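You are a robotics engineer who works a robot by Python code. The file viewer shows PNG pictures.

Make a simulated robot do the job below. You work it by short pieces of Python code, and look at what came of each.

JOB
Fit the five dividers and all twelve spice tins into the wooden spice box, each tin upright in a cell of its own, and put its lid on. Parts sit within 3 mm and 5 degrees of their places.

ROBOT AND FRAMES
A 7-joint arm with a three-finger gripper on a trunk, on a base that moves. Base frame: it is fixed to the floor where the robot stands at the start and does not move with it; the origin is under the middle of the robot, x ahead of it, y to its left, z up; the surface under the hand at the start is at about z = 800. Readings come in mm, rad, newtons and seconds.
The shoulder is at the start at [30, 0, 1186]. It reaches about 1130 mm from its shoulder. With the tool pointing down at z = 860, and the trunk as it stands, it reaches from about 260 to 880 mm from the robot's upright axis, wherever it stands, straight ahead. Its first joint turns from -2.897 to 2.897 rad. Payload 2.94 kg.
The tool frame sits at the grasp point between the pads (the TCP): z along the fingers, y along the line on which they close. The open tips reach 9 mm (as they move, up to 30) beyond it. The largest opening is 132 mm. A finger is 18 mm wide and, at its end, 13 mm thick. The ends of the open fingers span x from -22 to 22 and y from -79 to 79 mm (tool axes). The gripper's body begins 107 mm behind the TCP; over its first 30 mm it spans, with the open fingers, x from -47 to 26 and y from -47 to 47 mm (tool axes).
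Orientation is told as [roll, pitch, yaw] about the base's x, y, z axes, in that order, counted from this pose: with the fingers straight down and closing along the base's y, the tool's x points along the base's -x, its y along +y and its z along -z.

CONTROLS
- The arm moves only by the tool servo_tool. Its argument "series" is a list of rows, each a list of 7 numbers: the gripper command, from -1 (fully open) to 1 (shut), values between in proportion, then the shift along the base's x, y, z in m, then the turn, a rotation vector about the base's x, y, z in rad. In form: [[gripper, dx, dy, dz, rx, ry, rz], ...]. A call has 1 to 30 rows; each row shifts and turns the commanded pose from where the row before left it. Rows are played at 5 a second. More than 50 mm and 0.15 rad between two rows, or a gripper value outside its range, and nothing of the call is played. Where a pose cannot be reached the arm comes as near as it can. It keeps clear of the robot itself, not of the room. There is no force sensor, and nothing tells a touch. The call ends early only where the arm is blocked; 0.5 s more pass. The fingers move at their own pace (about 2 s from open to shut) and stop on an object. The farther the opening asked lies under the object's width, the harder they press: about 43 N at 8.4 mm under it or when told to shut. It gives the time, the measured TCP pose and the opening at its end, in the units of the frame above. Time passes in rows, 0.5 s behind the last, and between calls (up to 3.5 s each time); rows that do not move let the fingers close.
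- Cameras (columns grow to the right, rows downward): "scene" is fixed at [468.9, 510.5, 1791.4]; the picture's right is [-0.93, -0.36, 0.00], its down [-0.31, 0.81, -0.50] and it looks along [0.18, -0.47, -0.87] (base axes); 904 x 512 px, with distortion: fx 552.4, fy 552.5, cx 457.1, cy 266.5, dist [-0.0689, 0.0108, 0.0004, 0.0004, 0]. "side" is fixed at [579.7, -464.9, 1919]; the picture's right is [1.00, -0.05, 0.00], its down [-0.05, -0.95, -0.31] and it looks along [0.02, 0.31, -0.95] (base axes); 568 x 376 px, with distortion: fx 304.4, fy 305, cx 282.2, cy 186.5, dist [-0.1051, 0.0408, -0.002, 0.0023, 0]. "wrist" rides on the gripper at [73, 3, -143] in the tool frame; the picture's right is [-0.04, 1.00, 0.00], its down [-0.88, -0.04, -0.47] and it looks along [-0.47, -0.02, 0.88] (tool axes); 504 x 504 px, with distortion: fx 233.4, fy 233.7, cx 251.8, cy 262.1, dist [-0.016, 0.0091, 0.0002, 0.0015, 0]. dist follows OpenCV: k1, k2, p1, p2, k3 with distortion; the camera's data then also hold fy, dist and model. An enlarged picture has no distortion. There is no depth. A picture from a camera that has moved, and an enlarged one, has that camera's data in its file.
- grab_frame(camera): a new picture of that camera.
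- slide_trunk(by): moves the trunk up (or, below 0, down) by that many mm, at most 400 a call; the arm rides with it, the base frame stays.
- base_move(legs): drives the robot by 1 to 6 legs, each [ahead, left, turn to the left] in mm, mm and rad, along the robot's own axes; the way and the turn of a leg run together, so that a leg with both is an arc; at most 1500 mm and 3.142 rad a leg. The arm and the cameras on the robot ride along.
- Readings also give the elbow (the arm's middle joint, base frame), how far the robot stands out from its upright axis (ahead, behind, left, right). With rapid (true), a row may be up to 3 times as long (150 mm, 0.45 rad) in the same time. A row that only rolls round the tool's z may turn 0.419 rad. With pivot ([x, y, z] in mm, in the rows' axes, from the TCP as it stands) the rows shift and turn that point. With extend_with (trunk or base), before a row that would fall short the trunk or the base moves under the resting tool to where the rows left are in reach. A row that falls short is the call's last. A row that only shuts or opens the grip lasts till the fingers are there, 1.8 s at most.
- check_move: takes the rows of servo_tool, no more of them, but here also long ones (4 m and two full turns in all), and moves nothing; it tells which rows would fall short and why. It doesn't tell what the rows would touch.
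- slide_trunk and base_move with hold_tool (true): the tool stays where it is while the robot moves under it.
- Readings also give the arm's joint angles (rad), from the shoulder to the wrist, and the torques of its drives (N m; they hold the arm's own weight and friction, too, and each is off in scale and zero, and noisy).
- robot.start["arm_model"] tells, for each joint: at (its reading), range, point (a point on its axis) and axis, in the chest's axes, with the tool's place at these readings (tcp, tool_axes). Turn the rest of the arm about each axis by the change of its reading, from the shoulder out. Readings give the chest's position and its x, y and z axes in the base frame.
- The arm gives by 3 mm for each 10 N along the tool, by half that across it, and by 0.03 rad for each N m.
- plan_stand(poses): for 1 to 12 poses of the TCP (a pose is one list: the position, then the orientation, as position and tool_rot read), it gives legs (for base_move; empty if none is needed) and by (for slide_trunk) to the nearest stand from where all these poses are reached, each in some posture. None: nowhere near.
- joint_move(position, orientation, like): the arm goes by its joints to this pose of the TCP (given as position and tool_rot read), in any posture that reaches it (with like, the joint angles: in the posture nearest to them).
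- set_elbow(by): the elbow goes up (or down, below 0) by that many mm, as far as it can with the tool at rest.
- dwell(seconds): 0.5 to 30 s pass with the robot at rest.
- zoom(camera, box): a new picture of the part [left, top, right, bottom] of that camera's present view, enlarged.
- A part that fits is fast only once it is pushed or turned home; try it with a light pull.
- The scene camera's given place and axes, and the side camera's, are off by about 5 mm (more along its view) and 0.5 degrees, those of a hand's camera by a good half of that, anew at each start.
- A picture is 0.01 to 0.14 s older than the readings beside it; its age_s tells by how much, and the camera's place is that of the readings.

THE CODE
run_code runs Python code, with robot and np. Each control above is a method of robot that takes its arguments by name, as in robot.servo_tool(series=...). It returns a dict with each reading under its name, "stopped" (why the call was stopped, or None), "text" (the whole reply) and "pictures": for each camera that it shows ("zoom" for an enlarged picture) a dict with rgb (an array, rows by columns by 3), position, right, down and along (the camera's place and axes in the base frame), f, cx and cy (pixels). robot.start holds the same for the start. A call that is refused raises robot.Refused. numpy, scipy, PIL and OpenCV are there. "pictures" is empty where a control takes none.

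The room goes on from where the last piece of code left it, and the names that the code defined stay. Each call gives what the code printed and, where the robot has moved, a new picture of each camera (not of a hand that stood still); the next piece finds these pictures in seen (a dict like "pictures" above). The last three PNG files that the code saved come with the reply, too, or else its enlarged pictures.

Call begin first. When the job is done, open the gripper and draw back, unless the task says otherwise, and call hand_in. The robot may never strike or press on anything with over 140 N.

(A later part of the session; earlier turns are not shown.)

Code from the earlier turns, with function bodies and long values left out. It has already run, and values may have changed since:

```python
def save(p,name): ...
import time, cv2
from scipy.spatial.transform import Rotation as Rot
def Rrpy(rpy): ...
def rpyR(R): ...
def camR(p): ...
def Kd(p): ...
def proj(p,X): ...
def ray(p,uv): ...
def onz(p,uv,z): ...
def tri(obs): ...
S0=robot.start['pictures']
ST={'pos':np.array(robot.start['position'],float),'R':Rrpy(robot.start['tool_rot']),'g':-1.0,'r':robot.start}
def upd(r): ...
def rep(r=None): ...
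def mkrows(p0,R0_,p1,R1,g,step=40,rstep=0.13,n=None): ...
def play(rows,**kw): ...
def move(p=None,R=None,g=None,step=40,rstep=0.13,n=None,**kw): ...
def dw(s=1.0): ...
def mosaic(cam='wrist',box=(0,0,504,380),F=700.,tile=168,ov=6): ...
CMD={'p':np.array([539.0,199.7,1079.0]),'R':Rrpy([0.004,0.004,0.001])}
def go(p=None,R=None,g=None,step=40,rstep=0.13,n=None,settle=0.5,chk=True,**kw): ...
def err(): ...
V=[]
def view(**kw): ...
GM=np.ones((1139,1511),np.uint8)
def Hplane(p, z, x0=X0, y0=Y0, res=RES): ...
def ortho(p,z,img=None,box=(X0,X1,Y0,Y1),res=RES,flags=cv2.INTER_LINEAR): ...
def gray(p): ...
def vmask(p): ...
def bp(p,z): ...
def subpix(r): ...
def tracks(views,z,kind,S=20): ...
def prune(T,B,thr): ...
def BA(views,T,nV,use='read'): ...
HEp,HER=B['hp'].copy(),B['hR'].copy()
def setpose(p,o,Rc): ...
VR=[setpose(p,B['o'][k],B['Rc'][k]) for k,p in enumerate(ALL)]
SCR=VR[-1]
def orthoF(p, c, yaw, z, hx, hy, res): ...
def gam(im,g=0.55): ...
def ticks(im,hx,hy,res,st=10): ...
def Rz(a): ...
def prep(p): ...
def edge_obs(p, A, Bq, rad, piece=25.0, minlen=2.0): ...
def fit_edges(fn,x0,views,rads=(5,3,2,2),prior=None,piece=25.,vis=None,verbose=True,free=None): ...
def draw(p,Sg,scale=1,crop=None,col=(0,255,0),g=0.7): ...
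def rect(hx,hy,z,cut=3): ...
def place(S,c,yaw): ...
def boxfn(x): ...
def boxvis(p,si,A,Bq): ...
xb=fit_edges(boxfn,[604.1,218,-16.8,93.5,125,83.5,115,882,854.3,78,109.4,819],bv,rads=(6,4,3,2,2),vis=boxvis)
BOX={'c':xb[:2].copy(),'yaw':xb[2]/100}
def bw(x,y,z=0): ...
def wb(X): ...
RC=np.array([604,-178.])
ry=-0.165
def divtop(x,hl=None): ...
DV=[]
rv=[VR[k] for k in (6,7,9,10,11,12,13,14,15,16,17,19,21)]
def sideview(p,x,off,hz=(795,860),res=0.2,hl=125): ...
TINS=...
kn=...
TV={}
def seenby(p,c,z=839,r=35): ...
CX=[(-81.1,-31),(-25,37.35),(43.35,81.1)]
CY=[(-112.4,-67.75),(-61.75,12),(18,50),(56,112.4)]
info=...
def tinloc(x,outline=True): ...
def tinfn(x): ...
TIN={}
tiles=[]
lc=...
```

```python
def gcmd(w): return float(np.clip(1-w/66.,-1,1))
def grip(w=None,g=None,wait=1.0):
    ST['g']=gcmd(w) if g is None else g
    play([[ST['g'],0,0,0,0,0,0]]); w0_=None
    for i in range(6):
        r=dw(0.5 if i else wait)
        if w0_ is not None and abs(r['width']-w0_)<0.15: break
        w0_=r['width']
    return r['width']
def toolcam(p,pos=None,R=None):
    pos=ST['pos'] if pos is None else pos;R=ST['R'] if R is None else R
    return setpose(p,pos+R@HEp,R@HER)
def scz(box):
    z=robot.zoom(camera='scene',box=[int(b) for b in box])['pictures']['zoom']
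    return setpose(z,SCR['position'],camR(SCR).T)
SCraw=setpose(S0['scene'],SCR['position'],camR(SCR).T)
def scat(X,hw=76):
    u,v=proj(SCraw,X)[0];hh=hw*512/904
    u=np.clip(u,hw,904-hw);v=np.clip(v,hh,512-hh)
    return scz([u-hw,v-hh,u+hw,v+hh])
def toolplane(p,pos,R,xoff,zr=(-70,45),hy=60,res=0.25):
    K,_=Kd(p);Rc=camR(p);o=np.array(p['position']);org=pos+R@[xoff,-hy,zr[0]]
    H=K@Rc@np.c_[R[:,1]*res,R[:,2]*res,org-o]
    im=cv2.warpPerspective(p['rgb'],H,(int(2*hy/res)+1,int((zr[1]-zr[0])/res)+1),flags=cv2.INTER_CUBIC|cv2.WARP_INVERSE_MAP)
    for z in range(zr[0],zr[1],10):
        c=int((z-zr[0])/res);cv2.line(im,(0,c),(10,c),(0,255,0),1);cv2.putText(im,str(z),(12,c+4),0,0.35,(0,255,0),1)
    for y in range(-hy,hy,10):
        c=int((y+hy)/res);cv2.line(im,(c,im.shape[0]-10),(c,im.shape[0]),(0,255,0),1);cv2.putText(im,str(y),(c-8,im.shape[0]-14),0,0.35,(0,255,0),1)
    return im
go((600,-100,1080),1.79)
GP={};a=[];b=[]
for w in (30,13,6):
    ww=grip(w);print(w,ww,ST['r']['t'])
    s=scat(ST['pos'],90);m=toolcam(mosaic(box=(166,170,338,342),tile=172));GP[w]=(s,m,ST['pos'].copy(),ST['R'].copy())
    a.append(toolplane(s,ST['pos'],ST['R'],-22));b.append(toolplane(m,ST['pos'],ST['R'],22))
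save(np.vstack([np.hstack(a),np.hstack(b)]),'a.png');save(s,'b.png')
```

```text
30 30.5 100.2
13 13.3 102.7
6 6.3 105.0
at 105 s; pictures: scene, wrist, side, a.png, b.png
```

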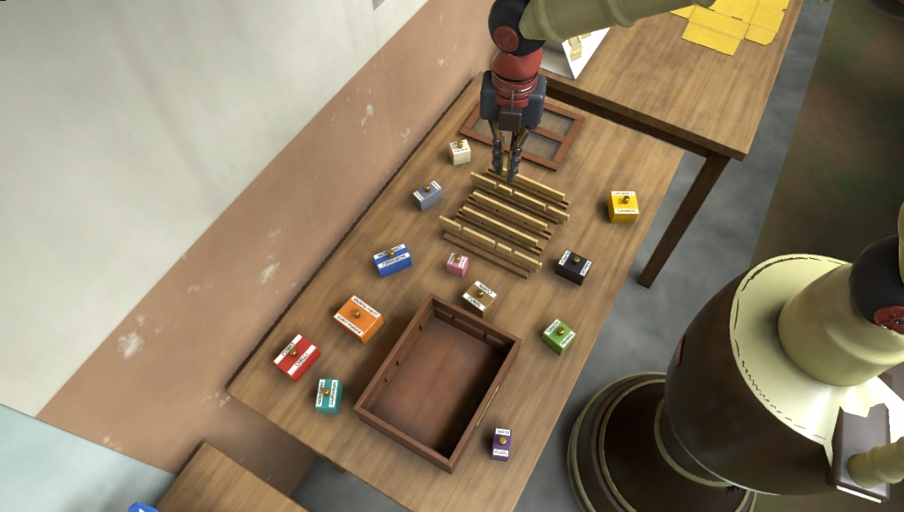

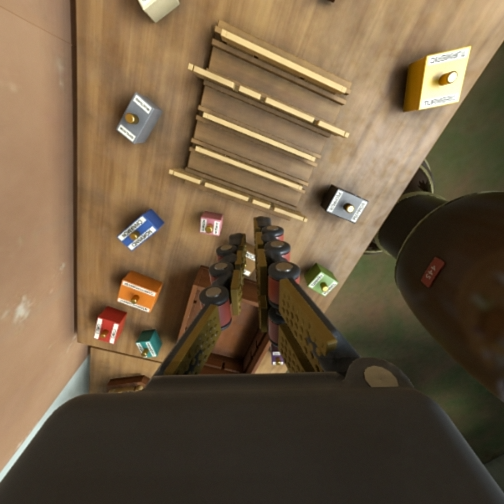

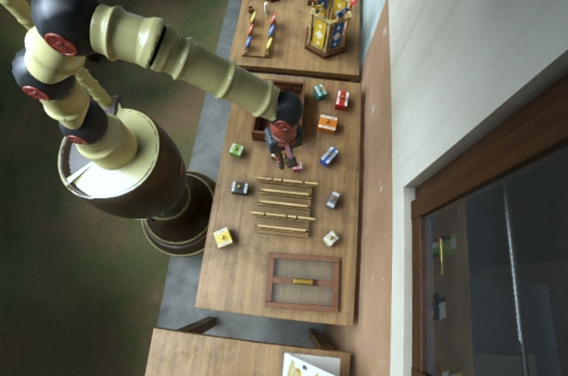

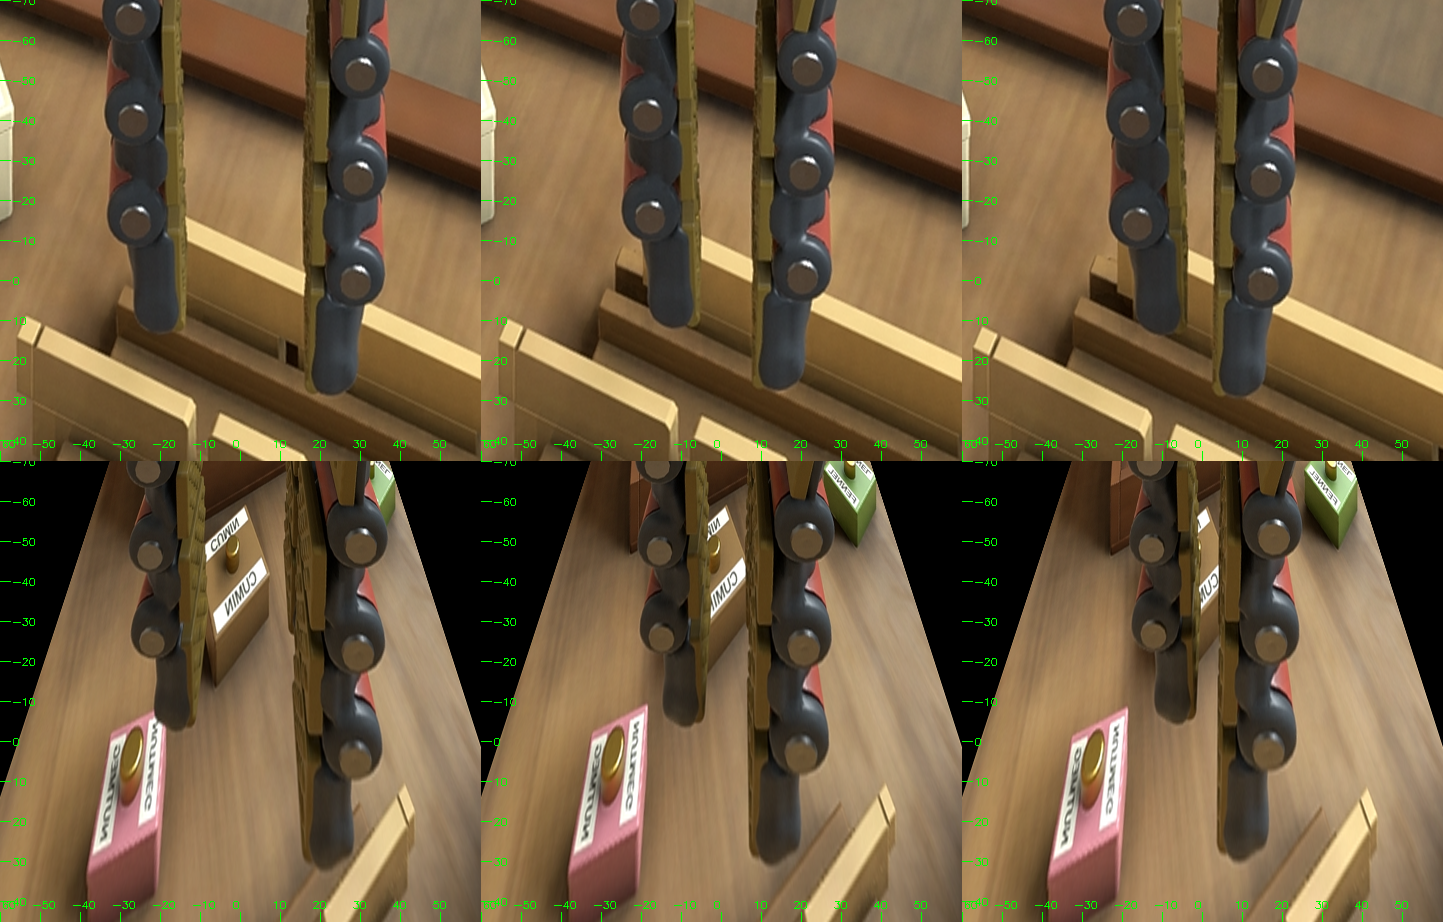

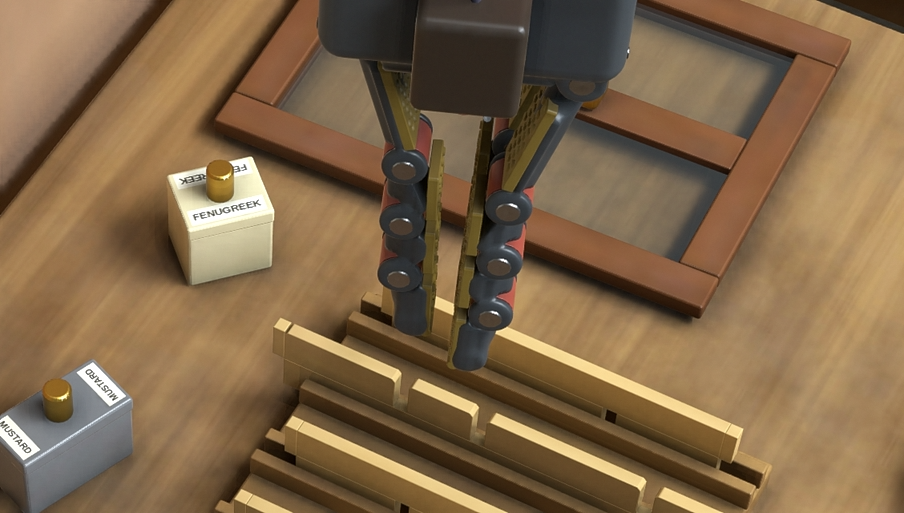

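```python
def gmask(w,shape=(1139,1511)):
    if w>100: return GM[:shape[0],:shape[1]].copy()
    cam={'position':HEp,'right':HER[:,0],'down':HER[:,1],'along':HER[:,2],'f':700.,'cx':V[0]['cx'],'cy':V[0]['cy']}
    m=np.ones(shape,np.uint8);h=w/2
    def hull(pts):
        uv=proj(cam,pts).astype(np.int32);cv2.fillConvexPoly(m,cv2.convexHull(uv),0)
    hull([(x,y,z) for x in(-24,24) for y in (h-1.5,h+16) for z in (0,31)]);hull([(x,y,z) for x in(-24,24) for y in (h-1.5,h+23) for z in (-62,9)])
    hull([(x,y,z) for x in(-11,11) for y in (-h+1.5,-h-16) for z in (0,31)]);hull([(x,y,z) for x in(-11,11) for y in (-h+1.5,-h-23) for z in (-62,9)])
    hull([(x,y,-55) for x in(-24,24) for y in (h,h+23)]+[(x,y,-107) for x in(-24,24) for y in (20,48)])
    hull([(x,y,-55) for x in(-11,11) for y in (-h,-h-23)]+[(x,y,-107) for x in(-11,11) for y in (-20,-48)])
    m[1100:]=0
    return m
def shot(rows=338):
    m=toolcam(mosaic(box=(0,0,504,rows),tile=172)); m['read']=(ST['pos'].copy(),ST['R'].copy());m['w']=ST['r']['width']
    m['mask']=m['valid'].astype(np.uint8)*gmask(m['w'],m['valid'].shape)
    return m
def boxsegs(levels='all'):
    _,_,_,ox,oy,ix,iy,zt,zl,lx,ly,zf=xb
    S=rect(ox,oy,zt)+rect(ix,iy,zt)
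    if levels!='rim': S+=rect(ix,iy,zl,8)+rect(lx,ly,zl)
    if levels=='all': S+=rect(lx,ly,zf)
    return place(S,BOX['c'],BOX['yaw'])
def boxvis(p,si,A,Bq):
    if si<8: return True
    o=p['position'];M=(A+Bq)/2;Q=M+(o-M)*(874.6-M[2])/(o[2]-M[2]);q=wb(Q)
    return abs(q[0])<86 and abs(q[1])<117.5
def locate(m,levels='all',mask=None,verbose=False,sp_=0.7,sr=0.0012):
    # refine the tool pose against the box edges; the reading is the prior
    p0,R0_=m['read'];S=boxsegs(levels);prep(m);q=dict(m)
    if mask is not None: q['M']=m['M']*mask
    def T(x): return Rot.from_rotvec(x[3:]/1000).as_matrix()
    fn=lambda x:((S-(p0+x[:3]))@T(x))+p0   # world seen from the nominal pose
    x=fit_edges(fn,np.zeros(6),[toolcam(q,p0,R0_)],rads=(6,4,2.5,2),prior=[sp_]*3+[sr*1000]*3,vis=boxvis,piece=15,verbose=verbose)
    r=fit_edges.last[1];pos=p0+x[:3];R=T(x)@R0_
    m['true']=(pos,R);m['loc']=(x,len(r),float(np.median(np.abs(r))))
    m.update({k:v for k,v in toolcam(m,pos,R).items() if k in('position','right','down','along')})
    return pos,R
go((560,100,1000),1.5);go((630,213,930),1.406)
m=shot();pos,R=locate(m,verbose=True);print(m['loc'],err())
im=draw(m,boxsegs());im[m['mask']==0]//=2;save(im[::1,::1],'a.png')
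def step(d,rv=(0,0,0),settle=0.5):
    return go(CMD['p']+np.array(d,float),Rot.from_rotvec(np.array(rv,float)).as_matrix()@CMD['R'],chk=False,settle=settle)
for name,d,n in (('x+',(0.5,0,0),6),('x-',(-0.5,0,0),6),('y+',(0,0.5,0),6),('y-',(0,-0.5,0),6),('z-',(0,0,-3),6)):
    print(name)
    for i in range(n): step(d);print('  ',ST['pos'],err(),ST['r']['joint angles'],ST['r']['chest position'])
```

```text
n 174 med|r| 0.47 >1.5px 0.03
(array([ 0.72, -0.38, -1.11, -1.25,  1.21, -1.98]), 174, 0.4688719752227136) [ 3.8  -5.1   0.4   0.83 -1.15  7.  ]
x+
   [634.8 207.4 931.5] [ 4.3  -5.6   1.5   1.15  0.83  7.  ] [-0.33, 0.496, 0.503, 1.382, 0.0, 0.754, -1.082] [7.5, 3.2, 1190.7]
   [634.1 207.7 932.3] [ 3.1  -5.3   2.3   0.83 -1.15  7.  ] [-0.332, 0.497, 0.503, 1.381, 0.0, 0.756, -1.08] [7.5, 3.2, 1190.7]
   [635.1 208.3 933.5] [ 3.6  -4.7   3.5   0.83 -1.15  7.  ] [-0.33, 0.497, 0.501, 1.381, 0.0, 0.757, -1.08] [7.5, 3.2, 1190.7]
   [635.  208.3 933.5] [ 3.   -4.7   3.5   0.83 -1.15  7.  ] [-0.33, 0.497, 0.501, 1.381, 0.0, 0.757, -1.08] [7.5, 3.2, 1190.7]
   [635.7 210.5 931.5] [ 3.2  -2.5   1.5   0.83 -1.15  7.  ] [-0.332, 0.501, 0.499, 1.375, 0.0, 0.757, -1.08] [7.5, 3.2, 1190.7]
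   [635.7 210.4 932.2] [ 2.7  -2.6   2.2   1.15  0.83  7.  ] [-0.332, 0.501, 0.499, 1.374, 0.0, 0.761, -1.079] [7.5, 3.2, 1190.7]
x-
   [637.1 209.2 931.4] [ 4.6  -3.8   1.4   0.83 -1.15  7.  ] [-0.333, 0.503, 0.499, 1.374, 0.0, 0.761, -1.079] [7.5, 3.2, 1190.7]
   [634.8 210.5 932.2] [ 2.8  -2.5   2.2   0.83 -1.15  7.  ] [-0.333, 0.499, 0.501, 1.377, 0.0, 0.757, -1.079] [7.5, 3.2, 1190.7]
   [633.8 210.  932.2] [ 2.3  -3.    2.2   0.83 -1.15  7.  ] [-0.333, 0.497, 0.501, 1.379, 0.0, 0.757, -1.077] [7.5, 3.2, 1190.7]
   [633.8 210.  932.3] [ 2.8  -3.    2.3   0.83 -1.15  7.  ] [-0.333, 0.497, 0.501, 1.379, 0.0, 0.757, -1.077] [7.5, 3.2, 1190.7]
   [633.8 210.  932.3] [ 3.3  -3.    2.3   0.83 -1.15  7.  ] [-0.333, 0.497, 0.501, 1.379, 0.0, 0.757, -1.077] [7.5, 3.2, 1190.7]
   [633.8 212.1 931.9] [ 3.8  -0.9   1.9   0.83 -1.15  7.  ] [-0.335, 0.496, 0.503, 1.381, 0.0, 0.756, -1.077] [7.5, 3.2, 1190.7]
y+
   [633.  211.5 932.4] [ 3.   -2.    2.4   0.66 -2.13  6.  ] [-0.335, 0.494, 0.503, 1.382, 0.0, 0.756, -1.075] [7.5, 3.2, 1190.7]
   [632.5 211.2 932.8] [ 2.5  -2.8   2.8  -0.32 -1.97  7.  ] [-0.337, 0.494, 0.503, 1.382, 0.0, 0.756, -1.075] [7.5, 3.2, 1190.7]
   [632.5 211.2 932.8] [ 2.5  -3.3   2.8  -0.32 -1.97  7.  ] [-0.337, 0.494, 0.503, 1.382, 0.0, 0.756, -1.075] [7.5, 3.2, 1190.7]
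   [632.7 213.3 931. ] [ 2.7  -1.7   1.   -0.32 -1.97  7.  ] [-0.339, 0.497, 0.503, 1.381, 0.0, 0.756, -1.073] [7.5, 3.2, 1190.7]
   [632.8 212.7 931.3] [ 2.8  -2.8   1.3  -0.99  0.16  6.  ] [-0.339, 0.496, 0.503, 1.381, 0.0, 0.756, -1.072] [7.5, 3.2, 1190.7]
   [632.1 212.4 931. ] [ 2.1  -3.6   1.   -1.31 -1.81  6.  ] [-0.34, 0.496, 0.503, 1.381, 0.0, 0.756, -1.072] [7.5, 3.2, 1190.7]
y-
   [631.1 213.2 932. ] [ 1.1  -2.3   2.   -1.31 -1.81  6.  ] [-0.339, 0.496, 0.503, 1.382, 0.0, 0.754, -1.072] [7.5, 3.2, 1190.7]
   [631.6 212.8 932.1] [ 1.6  -2.2   2.1  -1.31 -1.81  6.  ] [-0.339, 0.496, 0.503, 1.382, 0.0, 0.756, -1.073] [7.5, 3.2, 1190.7]
   [632.8 211.3 931. ] [ 2.8  -3.2   1.   -1.31 -1.81  6.  ] [-0.337, 0.494, 0.503, 1.384, 0.0, 0.754, -1.073] [7.5, 3.2, 1190.7]
   [631.9 211.1 930.9] [ 1.9  -2.9   0.9  -0.16 -0.99  6.  ] [-0.339, 0.492, 0.504, 1.386, 0.0, 0.754, -1.073] [7.5, 3.2, 1190.7]
   [632.3 211.1 932.2] [ 2.3  -2.4   2.2  -0.16 -0.99  6.  ] [-0.337, 0.492, 0.504, 1.386, 0.0, 0.754, -1.075] [7.5, 3.2, 1190.7]
   [631.4 210.3 931.8] [ 1.4  -2.7   1.8  -0.16 -0.99  6.  ] [-0.335, 0.49, 0.504, 1.388, 0.0, 0.754, -1.075] [7.4, 3.2, 1190.7]
z-
   [631.7 209.8 928.5] [ 1.7  -3.2   1.5  -0.16 -0.99  6.  ] [-0.335, 0.496, 0.506, 1.386, 0.0, 0.749, -1.077] [7.4, 3.1, 1190.7]
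   [632.3 210.8 926.9] [ 2.3  -2.2   2.9  -0.16 -0.99  6.  ] [-0.335, 0.499, 0.506, 1.382, 0.0, 0.745, -1.075] [7.5, 3.2, 1190.7]
   [632.7 210.8 921.9] [ 2.7  -2.2   0.9  -0.16 -0.99  6.  ] [-0.335, 0.504, 0.51, 1.381, 0.0, 0.74, -1.077] [7.5, 3.2, 1190.7]
   [631.9 210.7 920.5] [ 1.9  -2.3   2.5  -0.16 -0.99  6.  ] [-0.335, 0.506, 0.511, 1.382, 0.0, 0.737, -1.075] [7.5, 3.2, 1190.7]
   [632.  210.7 917.2] [ 2.   -2.3   2.2  -0.16 -0.99  6.  ] [-0.335, 0.511, 0.513, 1.381, 0.0, 0.731, -1.075] [7.5, 3.2, 1190.7]
   [632.2 211.2 915. ] [ 2.2  -1.8   3.   -0.16 -0.99  6.  ] [-0.335, 0.515, 0.513, 1.377, 0.0, 0.73, -1.075] [7.5, 3.2, 1190.7]
at 140 s; pictures: scene, wrist, side, a.png
```

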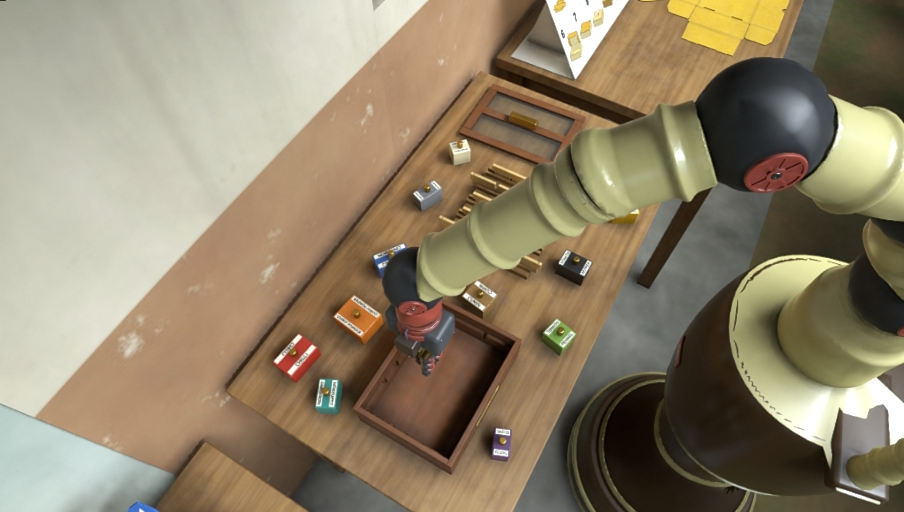

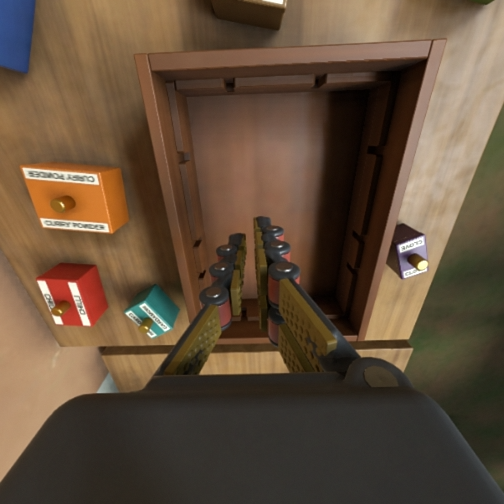

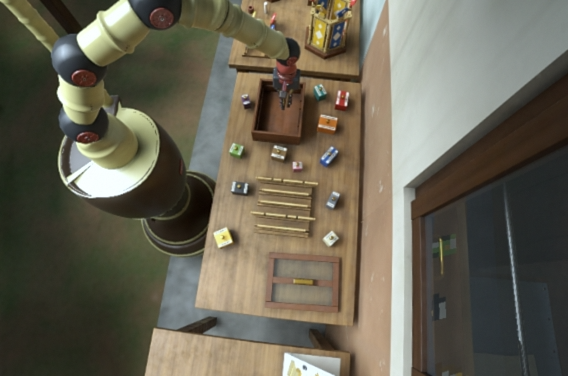

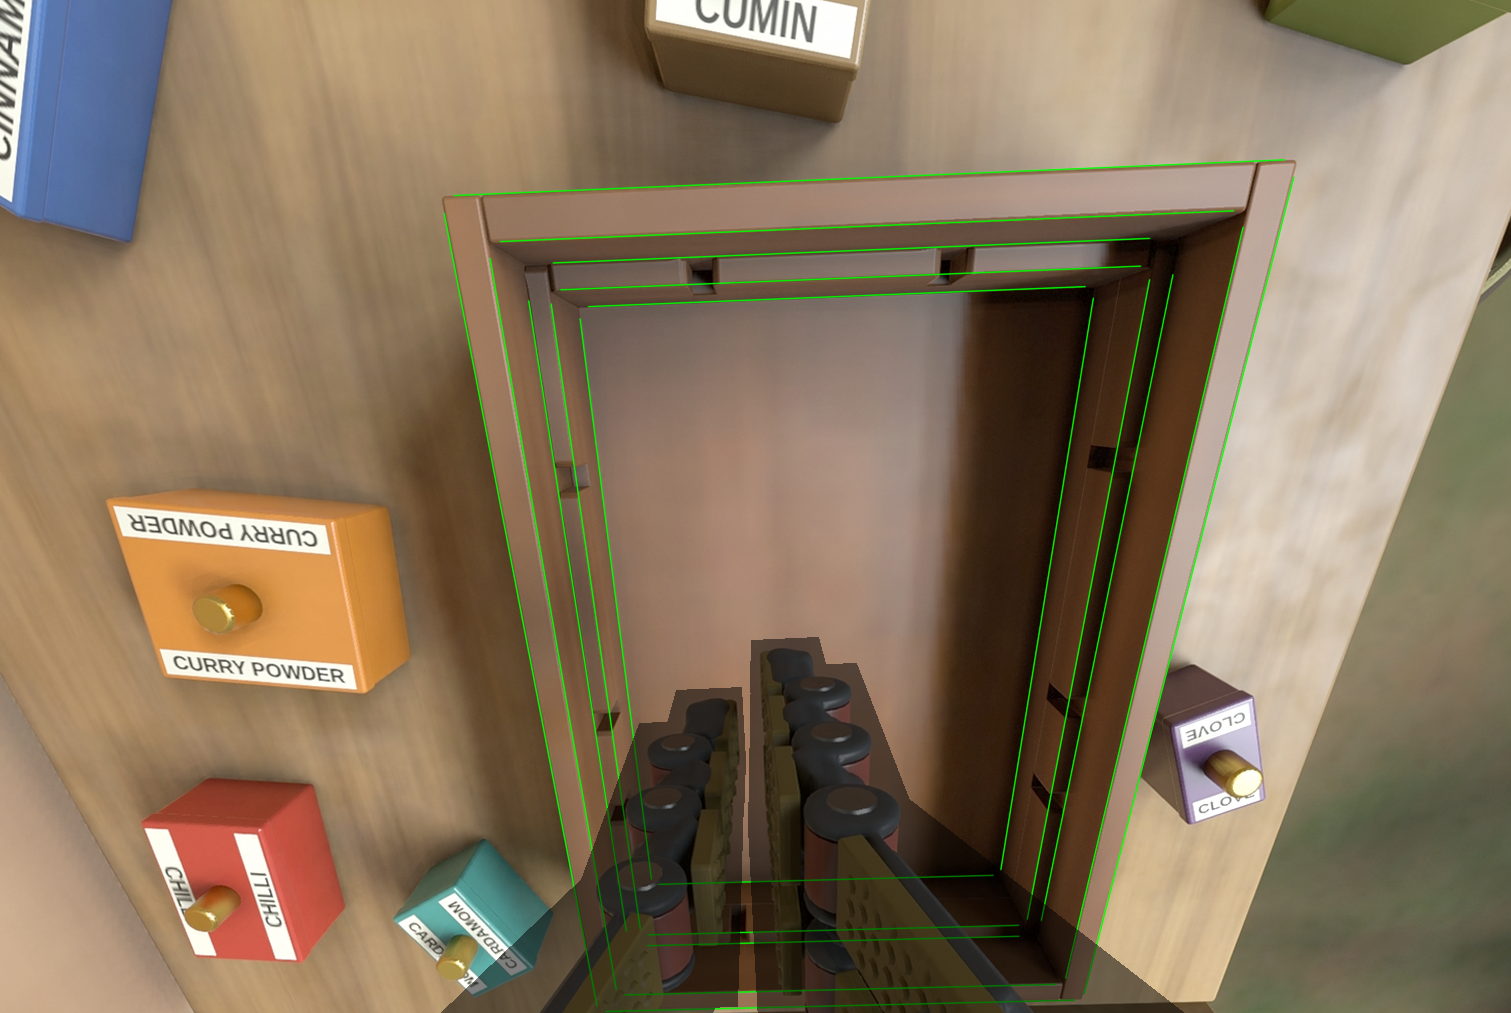

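```python
def shot(rows=338,tile=172):
    m=toolcam(mosaic(box=(0,0,504,rows),tile=tile)); m['read']=(ST['pos'].copy(),ST['R'].copy());m['w']=ST['r']['width']
    m['mask']=m['valid'].astype(np.uint8)*gmask(m['w'],m['valid'].shape)
    return m
def terr(pos,R): return np.r_[pos-CMD['p'],Rot.from_matrix(R@CMD['R'].T).as_rotvec()*1000]
t0=time.time()
for name,d,n in (('0',(0,0,0),2),('x+',(0.7,0,0),4),('x-',(-0.7,0,0),4),('y+',(0,0.7,0),4),('y-',(0,-0.7,0),4),('z+',(0,0,4),3),('z-',(0,0,-4),3)):
    print(name)
    for i in range(n):
        step(d);m=shot(256,256);pos,R=locate(m);print('  ',pos,'true-cmd',terr(pos,R),'true-read',m['loc'][0],round(m['loc'][2],2))
print(time.time()-t0)
```

```text
0
   [632.6  211.27 914.15] true-cmd [ 2.6  -1.73  2.15 -1.    1.65  4.58] true-read [ 0.5   0.07 -0.85 -0.85  2.64 -1.42] 0.53
   [632.61 211.27 914.14] true-cmd [ 2.61 -1.73  2.14 -1.04  1.75  4.54] true-read [ 0.51  0.07 -0.86 -0.89  2.73 -1.46] 0.53
x+
   [633.36 210.84 913.91] true-cmd [ 2.66 -2.16  1.91 -1.05  2.17  4.54] true-read [ 0.56  0.84  0.11 -0.89  3.15 -1.46] 0.49
   [634.91 211.37 913.17] true-cmd [ 3.51 -1.63  1.17 -1.16  1.26  4.47] true-read [ 0.21 -0.23 -1.03 -1.16  1.25 -1.53] 0.54
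   [635.76 211.39 913.28] true-cmd [ 3.66 -1.61  1.28  1.36  3.09  6.15] true-read [ 0.66  0.69 -0.62  1.51  4.08  0.15] 0.47
   [636.64 211.15 913.82] true-cmd [ 3.84 -1.85  1.82 -1.    1.63  4.44] true-read [ 0.24 -0.85 -0.68 -0.85  2.62 -1.56] 0.56
x-
   [635.9  211.39 913.9 ] true-cmd [ 3.8  -1.61  1.9  -1.13  1.66  4.51] true-read [ 0.4  -0.61 -1.5  -1.14  1.66 -1.49] 0.52
   [634.64 210.92 913.03] true-cmd [ 3.24 -2.08  1.03 -1.07  1.68  4.28] true-read [ 0.24  0.72  0.13 -0.92  2.66 -1.72] 0.54
   [634.58 210.87 913.02] true-cmd [ 3.88 -2.13  1.02 -0.97  1.65  4.31] true-read [ 0.28  0.77  0.12 -0.81  2.64 -1.69] 0.52
   [633.55 212.07 913.16] true-cmd [ 3.55 -0.93  1.16 -1.3   2.39  4.38] true-read [-0.15  0.17 -1.34  0.    4.2  -0.62] 0.46
y+
   [633.56 212.09 913.18] true-cmd [ 3.56 -1.61  1.18 -1.17  2.5   4.4 ] true-read [-0.14  0.19 -1.42  0.13  4.31 -0.6 ] 0.5
   [633.34 213.57 913.27] true-cmd [ 3.34 -0.83  1.27 -1.33  2.41  4.22] true-read [-0.46  0.47 -0.73  0.13  5.21 -2.78] 0.52
   [633.33 213.6  913.28] true-cmd [ 3.33 -1.5   1.28 -1.39  2.46  4.35] true-read [-0.47  0.5  -0.72  0.06  5.26 -2.65] 0.53
   [633.48 214.13 913.38] true-cmd [ 3.48 -1.67  1.38 -0.9   2.45  4.26] true-read [-0.42  0.43 -0.72 -0.43  5.41 -1.75] 0.5
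y-
   [633.09 213.47 913.47] true-cmd [ 3.09 -1.63  1.47 -0.88  2.63  4.08] true-read [-0.41  0.47 -0.73 -0.41  5.59 -1.92] 0.54
   [633.04 213.44 913.49] true-cmd [ 3.04 -0.96  1.49 -0.82  2.43  4.16] true-read [-0.46  0.44 -0.71 -0.35  5.38 -1.84] 0.51
   [633.42 211.54 912.87] true-cmd [ 3.42 -2.16  0.87 -1.15  1.67  4.36] true-read [ 0.92 -0.26 -1.13 -0.68  4.63 -1.64] 0.51
   [633.14 210.87 912.92] true-cmd [ 3.14 -2.13  0.92 -0.98  2.62  4.33] true-read [-0.56  0.67 -1.28 -0.51  5.58 -1.67] 0.49
z+
   [633.2  211.39 916.99] true-cmd [ 3.2  -1.61  0.99 -1.09  2.49  4.78] true-read [ 0.6   1.09  0.09 -0.62  5.45 -1.22] 0.44
   [632.83 210.27 920.96] true-cmd [ 2.83 -2.73  0.96 -3.82  5.25  8.12] true-read [ 0.33  1.27 -1.54 -3.36  8.2   2.11] 0.41
   [631.98 211.05 925.32] true-cmd [ 1.98 -1.95  1.32 -1.02  2.01  4.78] true-read [ 0.98  0.65 -0.98 -0.55  4.97 -1.23] 0.48
z-
   [632.54 210.61 921.79] true-cmd [ 2.54 -2.39  1.79 -1.29  1.83  4.78] true-read [ 0.94  0.81 -0.31 -0.82  4.79 -1.22] 0.5
   [632.19 209.94 917.93] true-cmd [ 2.19 -3.06  1.93 -1.1   1.98  4.65] true-read [ 0.89 -0.36  0.13 -0.63  4.94 -1.35] 0.52
   [632.54 210.75 914.31] true-cmd [ 2.54 -2.25  2.31 -0.85  2.09  4.39] true-read [-0.46  0.45 -0.69 -0.38  5.04 -1.61] 0.52
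74.9447271823883
at 164 s; pictures: scene, wrist, side, 507_zoom.png, 510_zoom.png, 511_zoom.png
```

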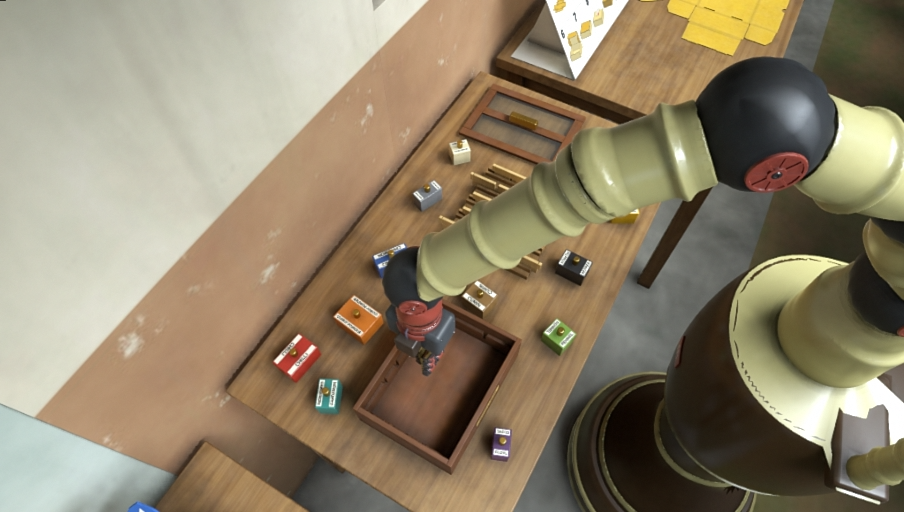

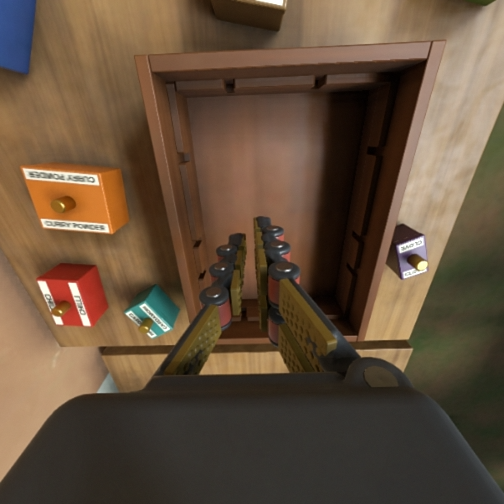

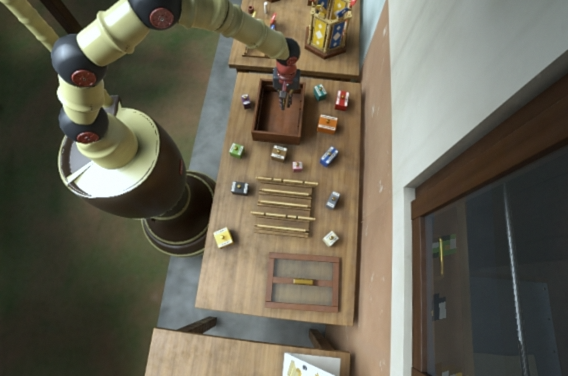

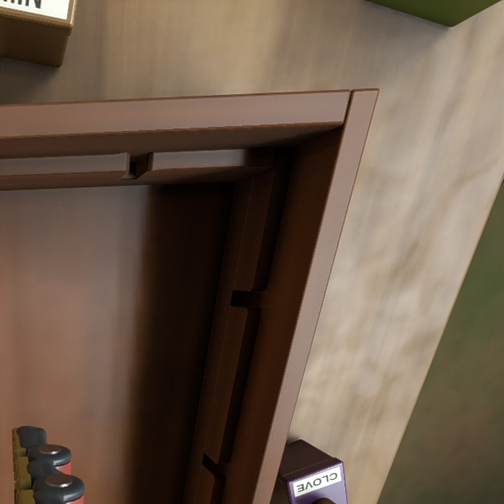

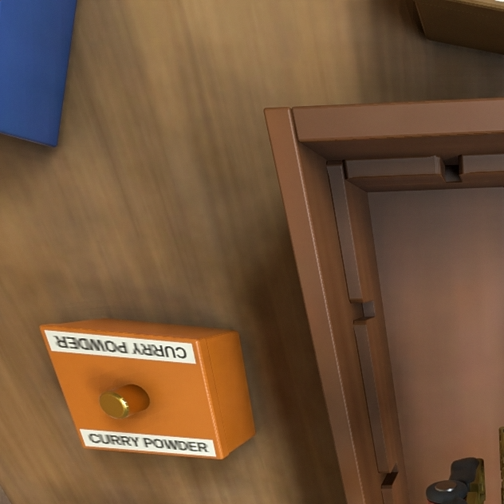

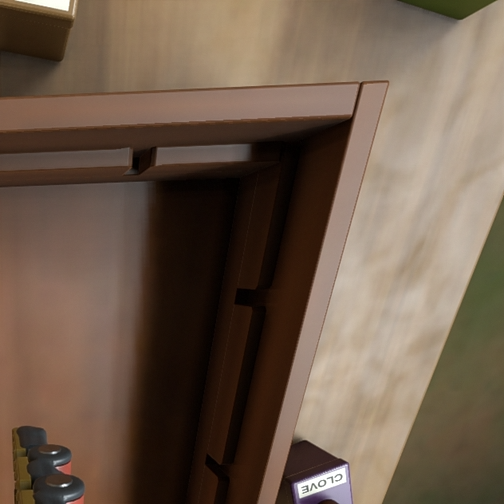

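```python
def locate(m,S=None,vis=None,mask=None,verbose=False,sp_=0.25,sr=0.00025):
    p0,R0_=m['read'];prep(m);q=dict(m)
    if S is None: S=boxsegs();vis=boxvis
    if mask is not None: q['M']=m['M']*mask
    def T(x): return Rot.from_rotvec(x[3:]/1000).as_matrix()
    fn=lambda x:((S-(p0+x[:3]))@T(x))+p0
    x=fit_edges(fn,np.zeros(6),[toolcam(q,p0,R0_)],rads=(6,4,2.5,2),prior=[sp_]*3+[sr*1000]*3,vis=vis,piece=15,verbose=verbose)
    r=fit_edges.last[1];pos=p0+x[:3];R=T(x)@R0_
    m['true']=(pos,R);m['loc']=(x,len(r),float(np.median(np.abs(r))))
    m.update({k:v for k,v in toolcam(m,pos,R).items() if k in('position','right','down','along')})
    return pos,R
def perr(pos,R,tp,tR): return np.array(tp,float)-pos, Rot.from_matrix(tR@R.T).as_rotvec()
def coarse(tp,tR,it=3,tol=1.0,rtol=0.004):
    for i in range(it):
        d,rv=perr(ST['pos'],ST['R'],tp,tR)
        if np.abs(d).max()<tol and np.abs(rv).max()<rtol: break
        rv=np.where(np.abs(rv)>rtol*0.6,rv,0)
        step(d*0.85,rv*0.6)
    return perr(ST['pos'],ST['R'],tp,tR)
def goto(tp,tR,**kw):
    # aim by the present reading so that offsets do not pile up
    if np.ndim(tR)==0: tR=Rrpy([0,0,tR])
    off=ST['pos']-CMD['p']
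    go(np.array(tp,float)-np.clip(off,-8,8),tR,**kw); return tR
def fine(tp,tR,meas,tol=0.45,ztol=1.0,rtol=0.003,it=6,gain=0.8):
    for i in range(it+1):
        pos,R=meas();d,rv=perr(pos,R,tp,tR);print('   err',d,rv*1000)
        if (np.abs(d[:2]).max()<tol and abs(d[2])<ztol and np.abs(rv).max()<rtol) or i==it: break
        step(d*gain*np.array([1,1,abs(d[2])>ztol*0.6]),np.where(np.abs(rv)>rtol*0.7,rv*0.6,0))
    return pos,R
def tau(): return np.array(ST['r']['joint torques'])
INRACK=[0,1,2,3,4]
def racksegs(): return np.concatenate([divtop(DV[i]) for i in INRACK])
LAST={}
def meas_rack():
    m=shot();LAST['m']=m;return locate(m,racksegs())
def tiny(): save(np.zeros((8,8,3),np.uint8),'z.png')
go(CMD['p']+[0,0,70]);grip(26)
x=DV[0];yw=x[2]/100
gp=np.r_[x[:2],0]+Rz(yw)@[11,0,0]
tR=goto([gp[0],gp[1],985],yw);goto([gp[0],gp[1],895],yw);print(coarse([gp[0],gp[1],895],tR))
fine([gp[0],gp[1],895],tR,meas_rack);m=LAST['m'];print(m['loc'])
save(draw(m,racksegs(),g=1),'a.png')
```

```text
(array([ 0.44, -0.15,  0.  ]), array([-0.,  0., -0.]))
   err [ 0.33 -0.04  0.86] [-1.8   1.37 -0.77]
(array([ 0.11, -0.12, -0.86, -0.01, -0.06,  0.28]), 120, 0.10001671647096341)
at 176 s; pictures: scene, wrist, side, a.png
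```

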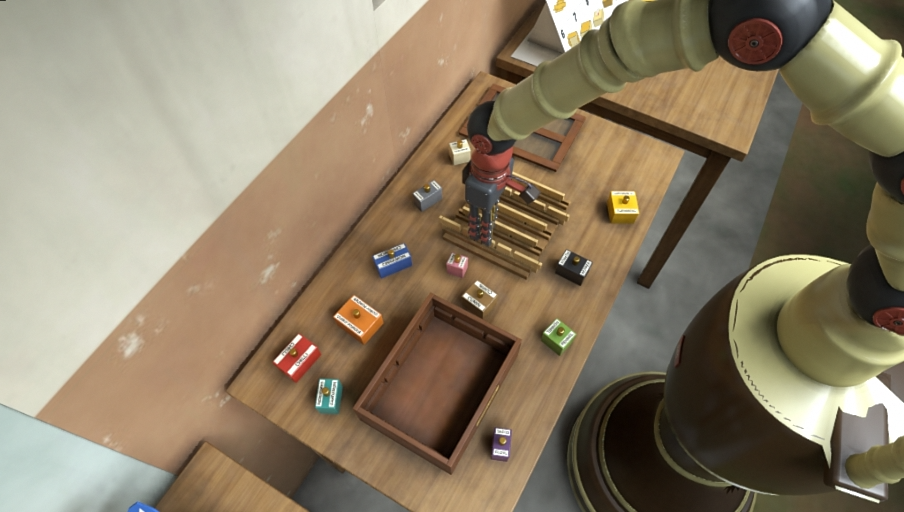

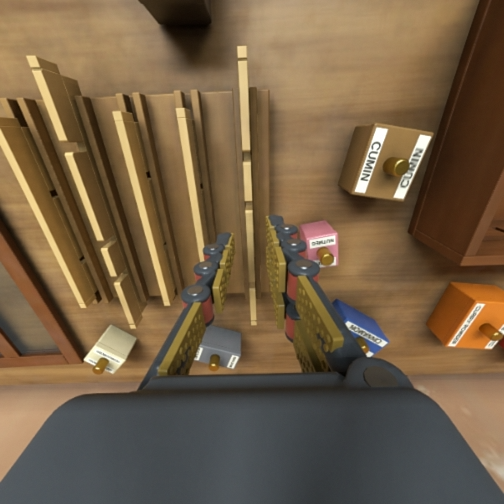

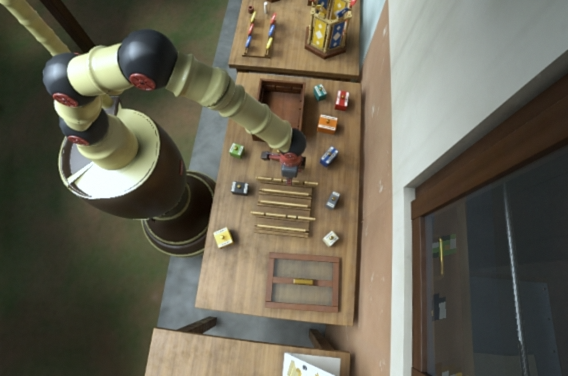

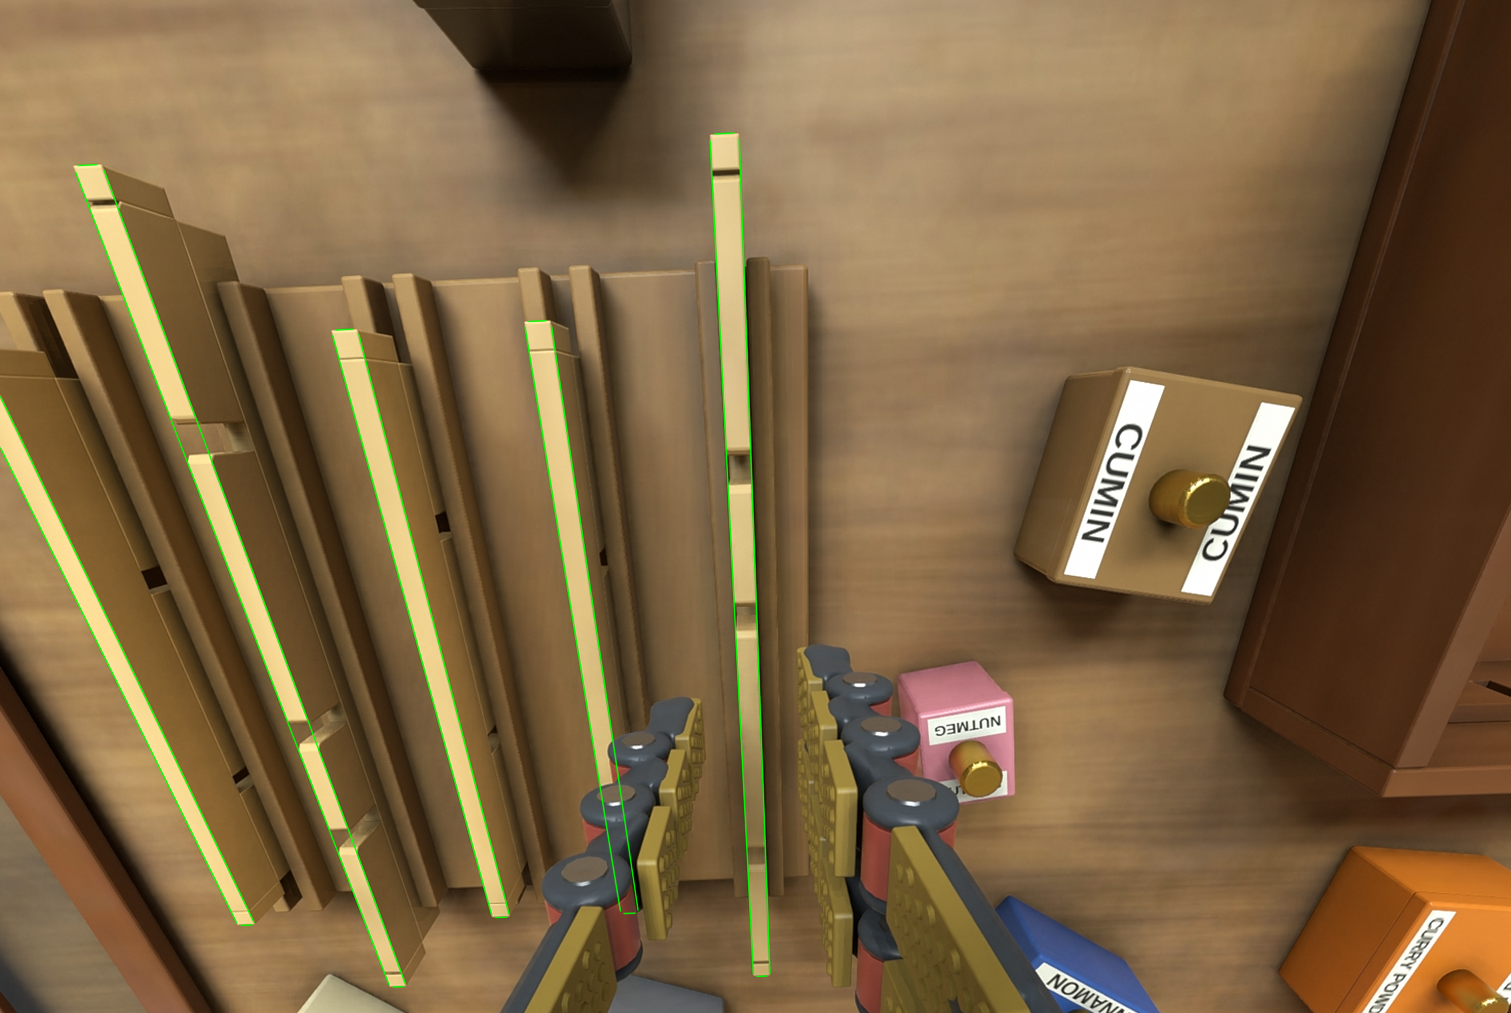

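```python
go(CMD['p']+[0,0,-30],step=8);print(tau())
gp[2]=864;pos,R=fine(gp,tR,meas_rack)
print(grip(12),grip(g=1),tau());rep()
m=shot();pos,R=locate(m,np.concatenate([divtop(DV[i]) for i in (1,2,3,4)]));print(pos,rpyR(R),m['loc'])
xx=fit_edges(divtop,DV[0],[m],free=[0,1,2],rads=(5,3,2),piece=15);print(xx-DV[0])
s=scat(ST['pos']);save(s,'b.png');save(draw(m,racksegs(),g=1,crop=(400,0,1100,1013)),'a.png')
```

```text
[  0.44 -32.19 -23.52  -8.45  -0.03   0.16  -0.1 ]
   err [ 0.25 -0.38  0.17] [-1.79  1.3  -0.69]
11.8 5.8 [  0.58 -32.59 -24.    -8.5   -0.03   0.13  -0.11]
t 182.9 pos [629.6, -89.3, 864.1] rot [0.002, 0.001, -0.163] w 5.8 stop None q [0.152, 0.513, 0.581, 1.435, 0.005, 0.609, 0.007] tau [0.58, -32.59, -24.0, -8.5, -0.03, 0.13, -0.11]
[628.17 -90.65 863.62] [ 0.    0.   -0.16] (array([-1.43, -1.35, -0.48,  0.04,  0.02,  0.14]), 74, 0.19119236459570865)
n 14 med|r| 0.08 >1.5px 0.07
[-0.02  0.37  0.08  0.    0.    0.  ]
at 183 s; pictures: scene, wrist, side, b.png, a.png
```

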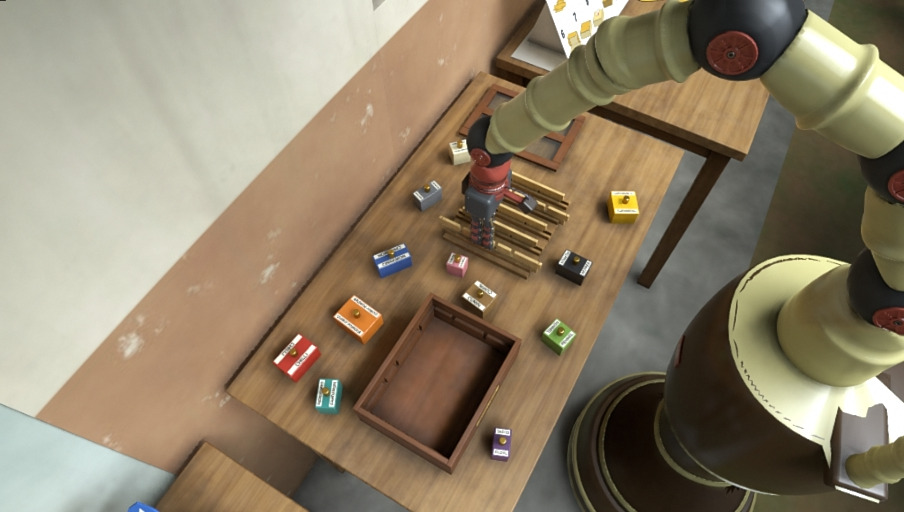

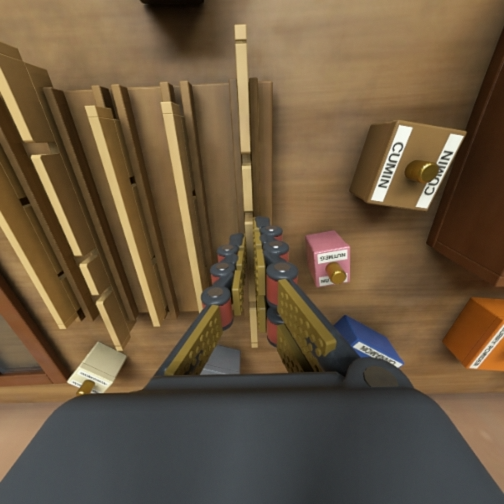

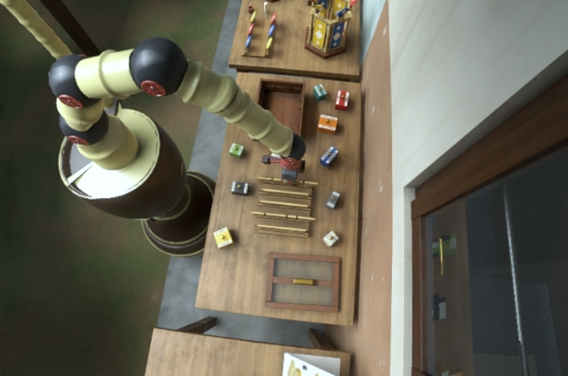

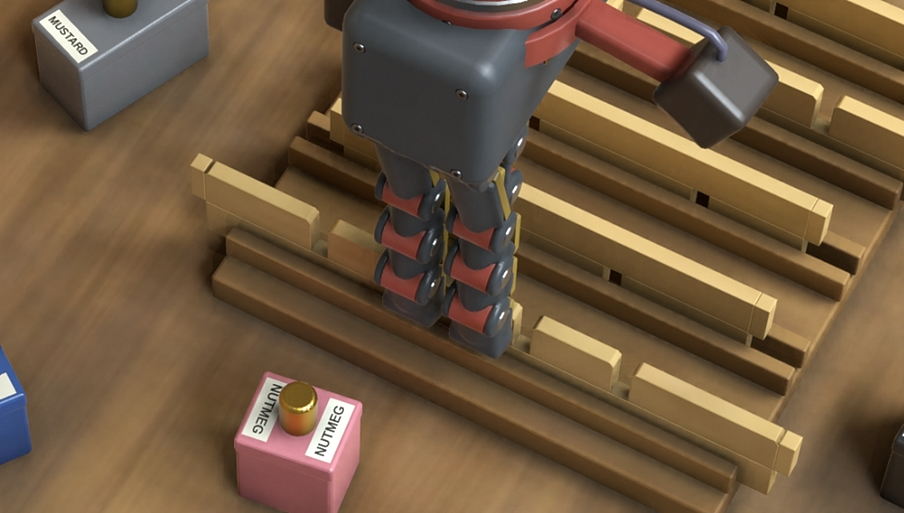

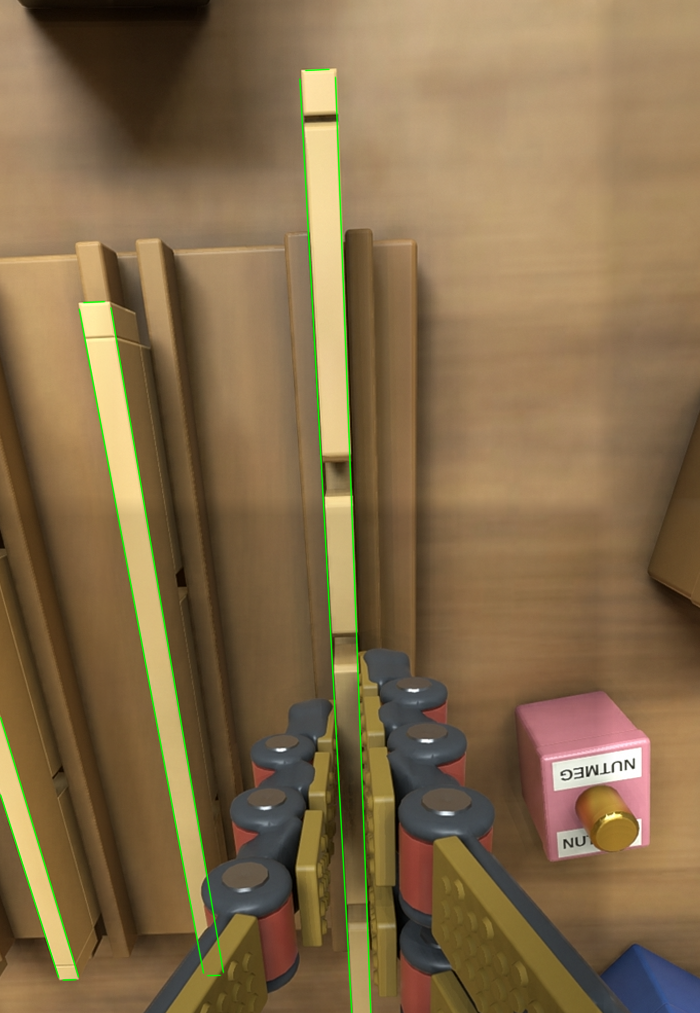

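```python
HELD={}
def sethand(pos,R,op,oR,S): HELD.update(p=R.T@(op-pos),R=R.T@oR,S=np.array(S,float))
def objpose(pos,R): return pos+R@HELD['p'],R@HELD['R']
def toolfor(op,oR):
    R=oR@HELD['R'].T; return np.array(op,float)-R@HELD['p'],R
def heldsegs(pos,R):
    op,oR=objpose(pos,R);return HELD['S']@oR.T+op
def inhand(m,free=(0,1,5),prior=(2,2,1,10,10,20),update=True,rads=(6,4,2.5,2),mask=None,piece=12):
    prep(m);q=dict(m);q.update(position=HEp,right=HER[:,0],down=HER[:,1],along=HER[:,2])
    q['M']=m['valid'].astype(np.uint8) if mask is None else mask
    def pose(x): return HELD['p']+HELD['R']@x[:3],HELD['R']@Rot.from_rotvec(x[3:]/1000).as_matrix()
    def fn(x):
        p,R=pose(x);return HELD['S']@R.T+p
    x=fit_edges(fn,np.zeros(6),[q],rads=rads,prior=prior,free=free,piece=piece,verbose=False);r=fit_edges.last[1]
    if update: HELD['p'],HELD['R']=pose(x)
    return x,len(r),round(float(np.median(np.abs(r))),2)
def divS(hl,sgn,g):
    # top edges on the camera's side of the fingers, and the near end; sgn: object direction towards the camera
    a=g+sgn*26;b=sgn*(hl-1)
    return [((a,3.07,0),(b,3.07,0)),((a,-3.07,0),(b,-3.07,0)),((sgn*hl,-2.2,0),(sgn*hl,2.2,0)),((sgn*hl,-2.2,0),(sgn*hl,0,0)),((sgn*hl,0,0),(sgn*hl,2.2,0))]
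sethand(pos,R,np.r_[xx[:2],xx[5]],Rz(xx[2]/100),divS(117.25,-1,11));print(HELD['p'],inhand(m));print(HELD['p'])
t_=tau();go(CMD['p']+[0,0,20],step=4);print(tau()-t_,err());go(CMD['p']+[0,0,100],step=20);INRACK.remove(0)
m=shot();print(inhand(m),HELD['p'],ST['r']['width'])
def divfull(hl):
    b=hl-6;S=[]
    for y in (-3,3): S+=[((-hl,y,0),(hl,y,0)),((-b,y,-36),(b,y,-36))]+[((s*hl,y,0),(s*hl,y,-18)) for s in (1,-1)]+[((s*b,y,-18),(s*b,y,-36)) for s in (1,-1)]
    return np.array(S,float)
s=scat(ST['pos']-[0,0,30],90);op,oR=objpose(ST['pos'],ST['R']);save(s,'c.png');save(draw(s,divfull(117.25)@oR.T+op,g=1),'b.png')
```

```text
[11.09  0.33 14.84] (array([-0.01, -0.02,  0.  ,  0.  ,  0.  , -0.25]), 19, 0.1)
[11.1   0.31 14.84]
[-0.39  0.47  0.29 -0.66 -0.06  0.   -0.05] [ 2.77 -2.2   2.16 -2.8   0.66  0.49]
(array([-0.  , -0.07,  0.  ,  0.  ,  0.  ,  0.2 ]), 19, 0.17) [11.1   0.24 14.84] 5.8
at 187 s; pictures: scene, wrist, side, c.png, b.png
```

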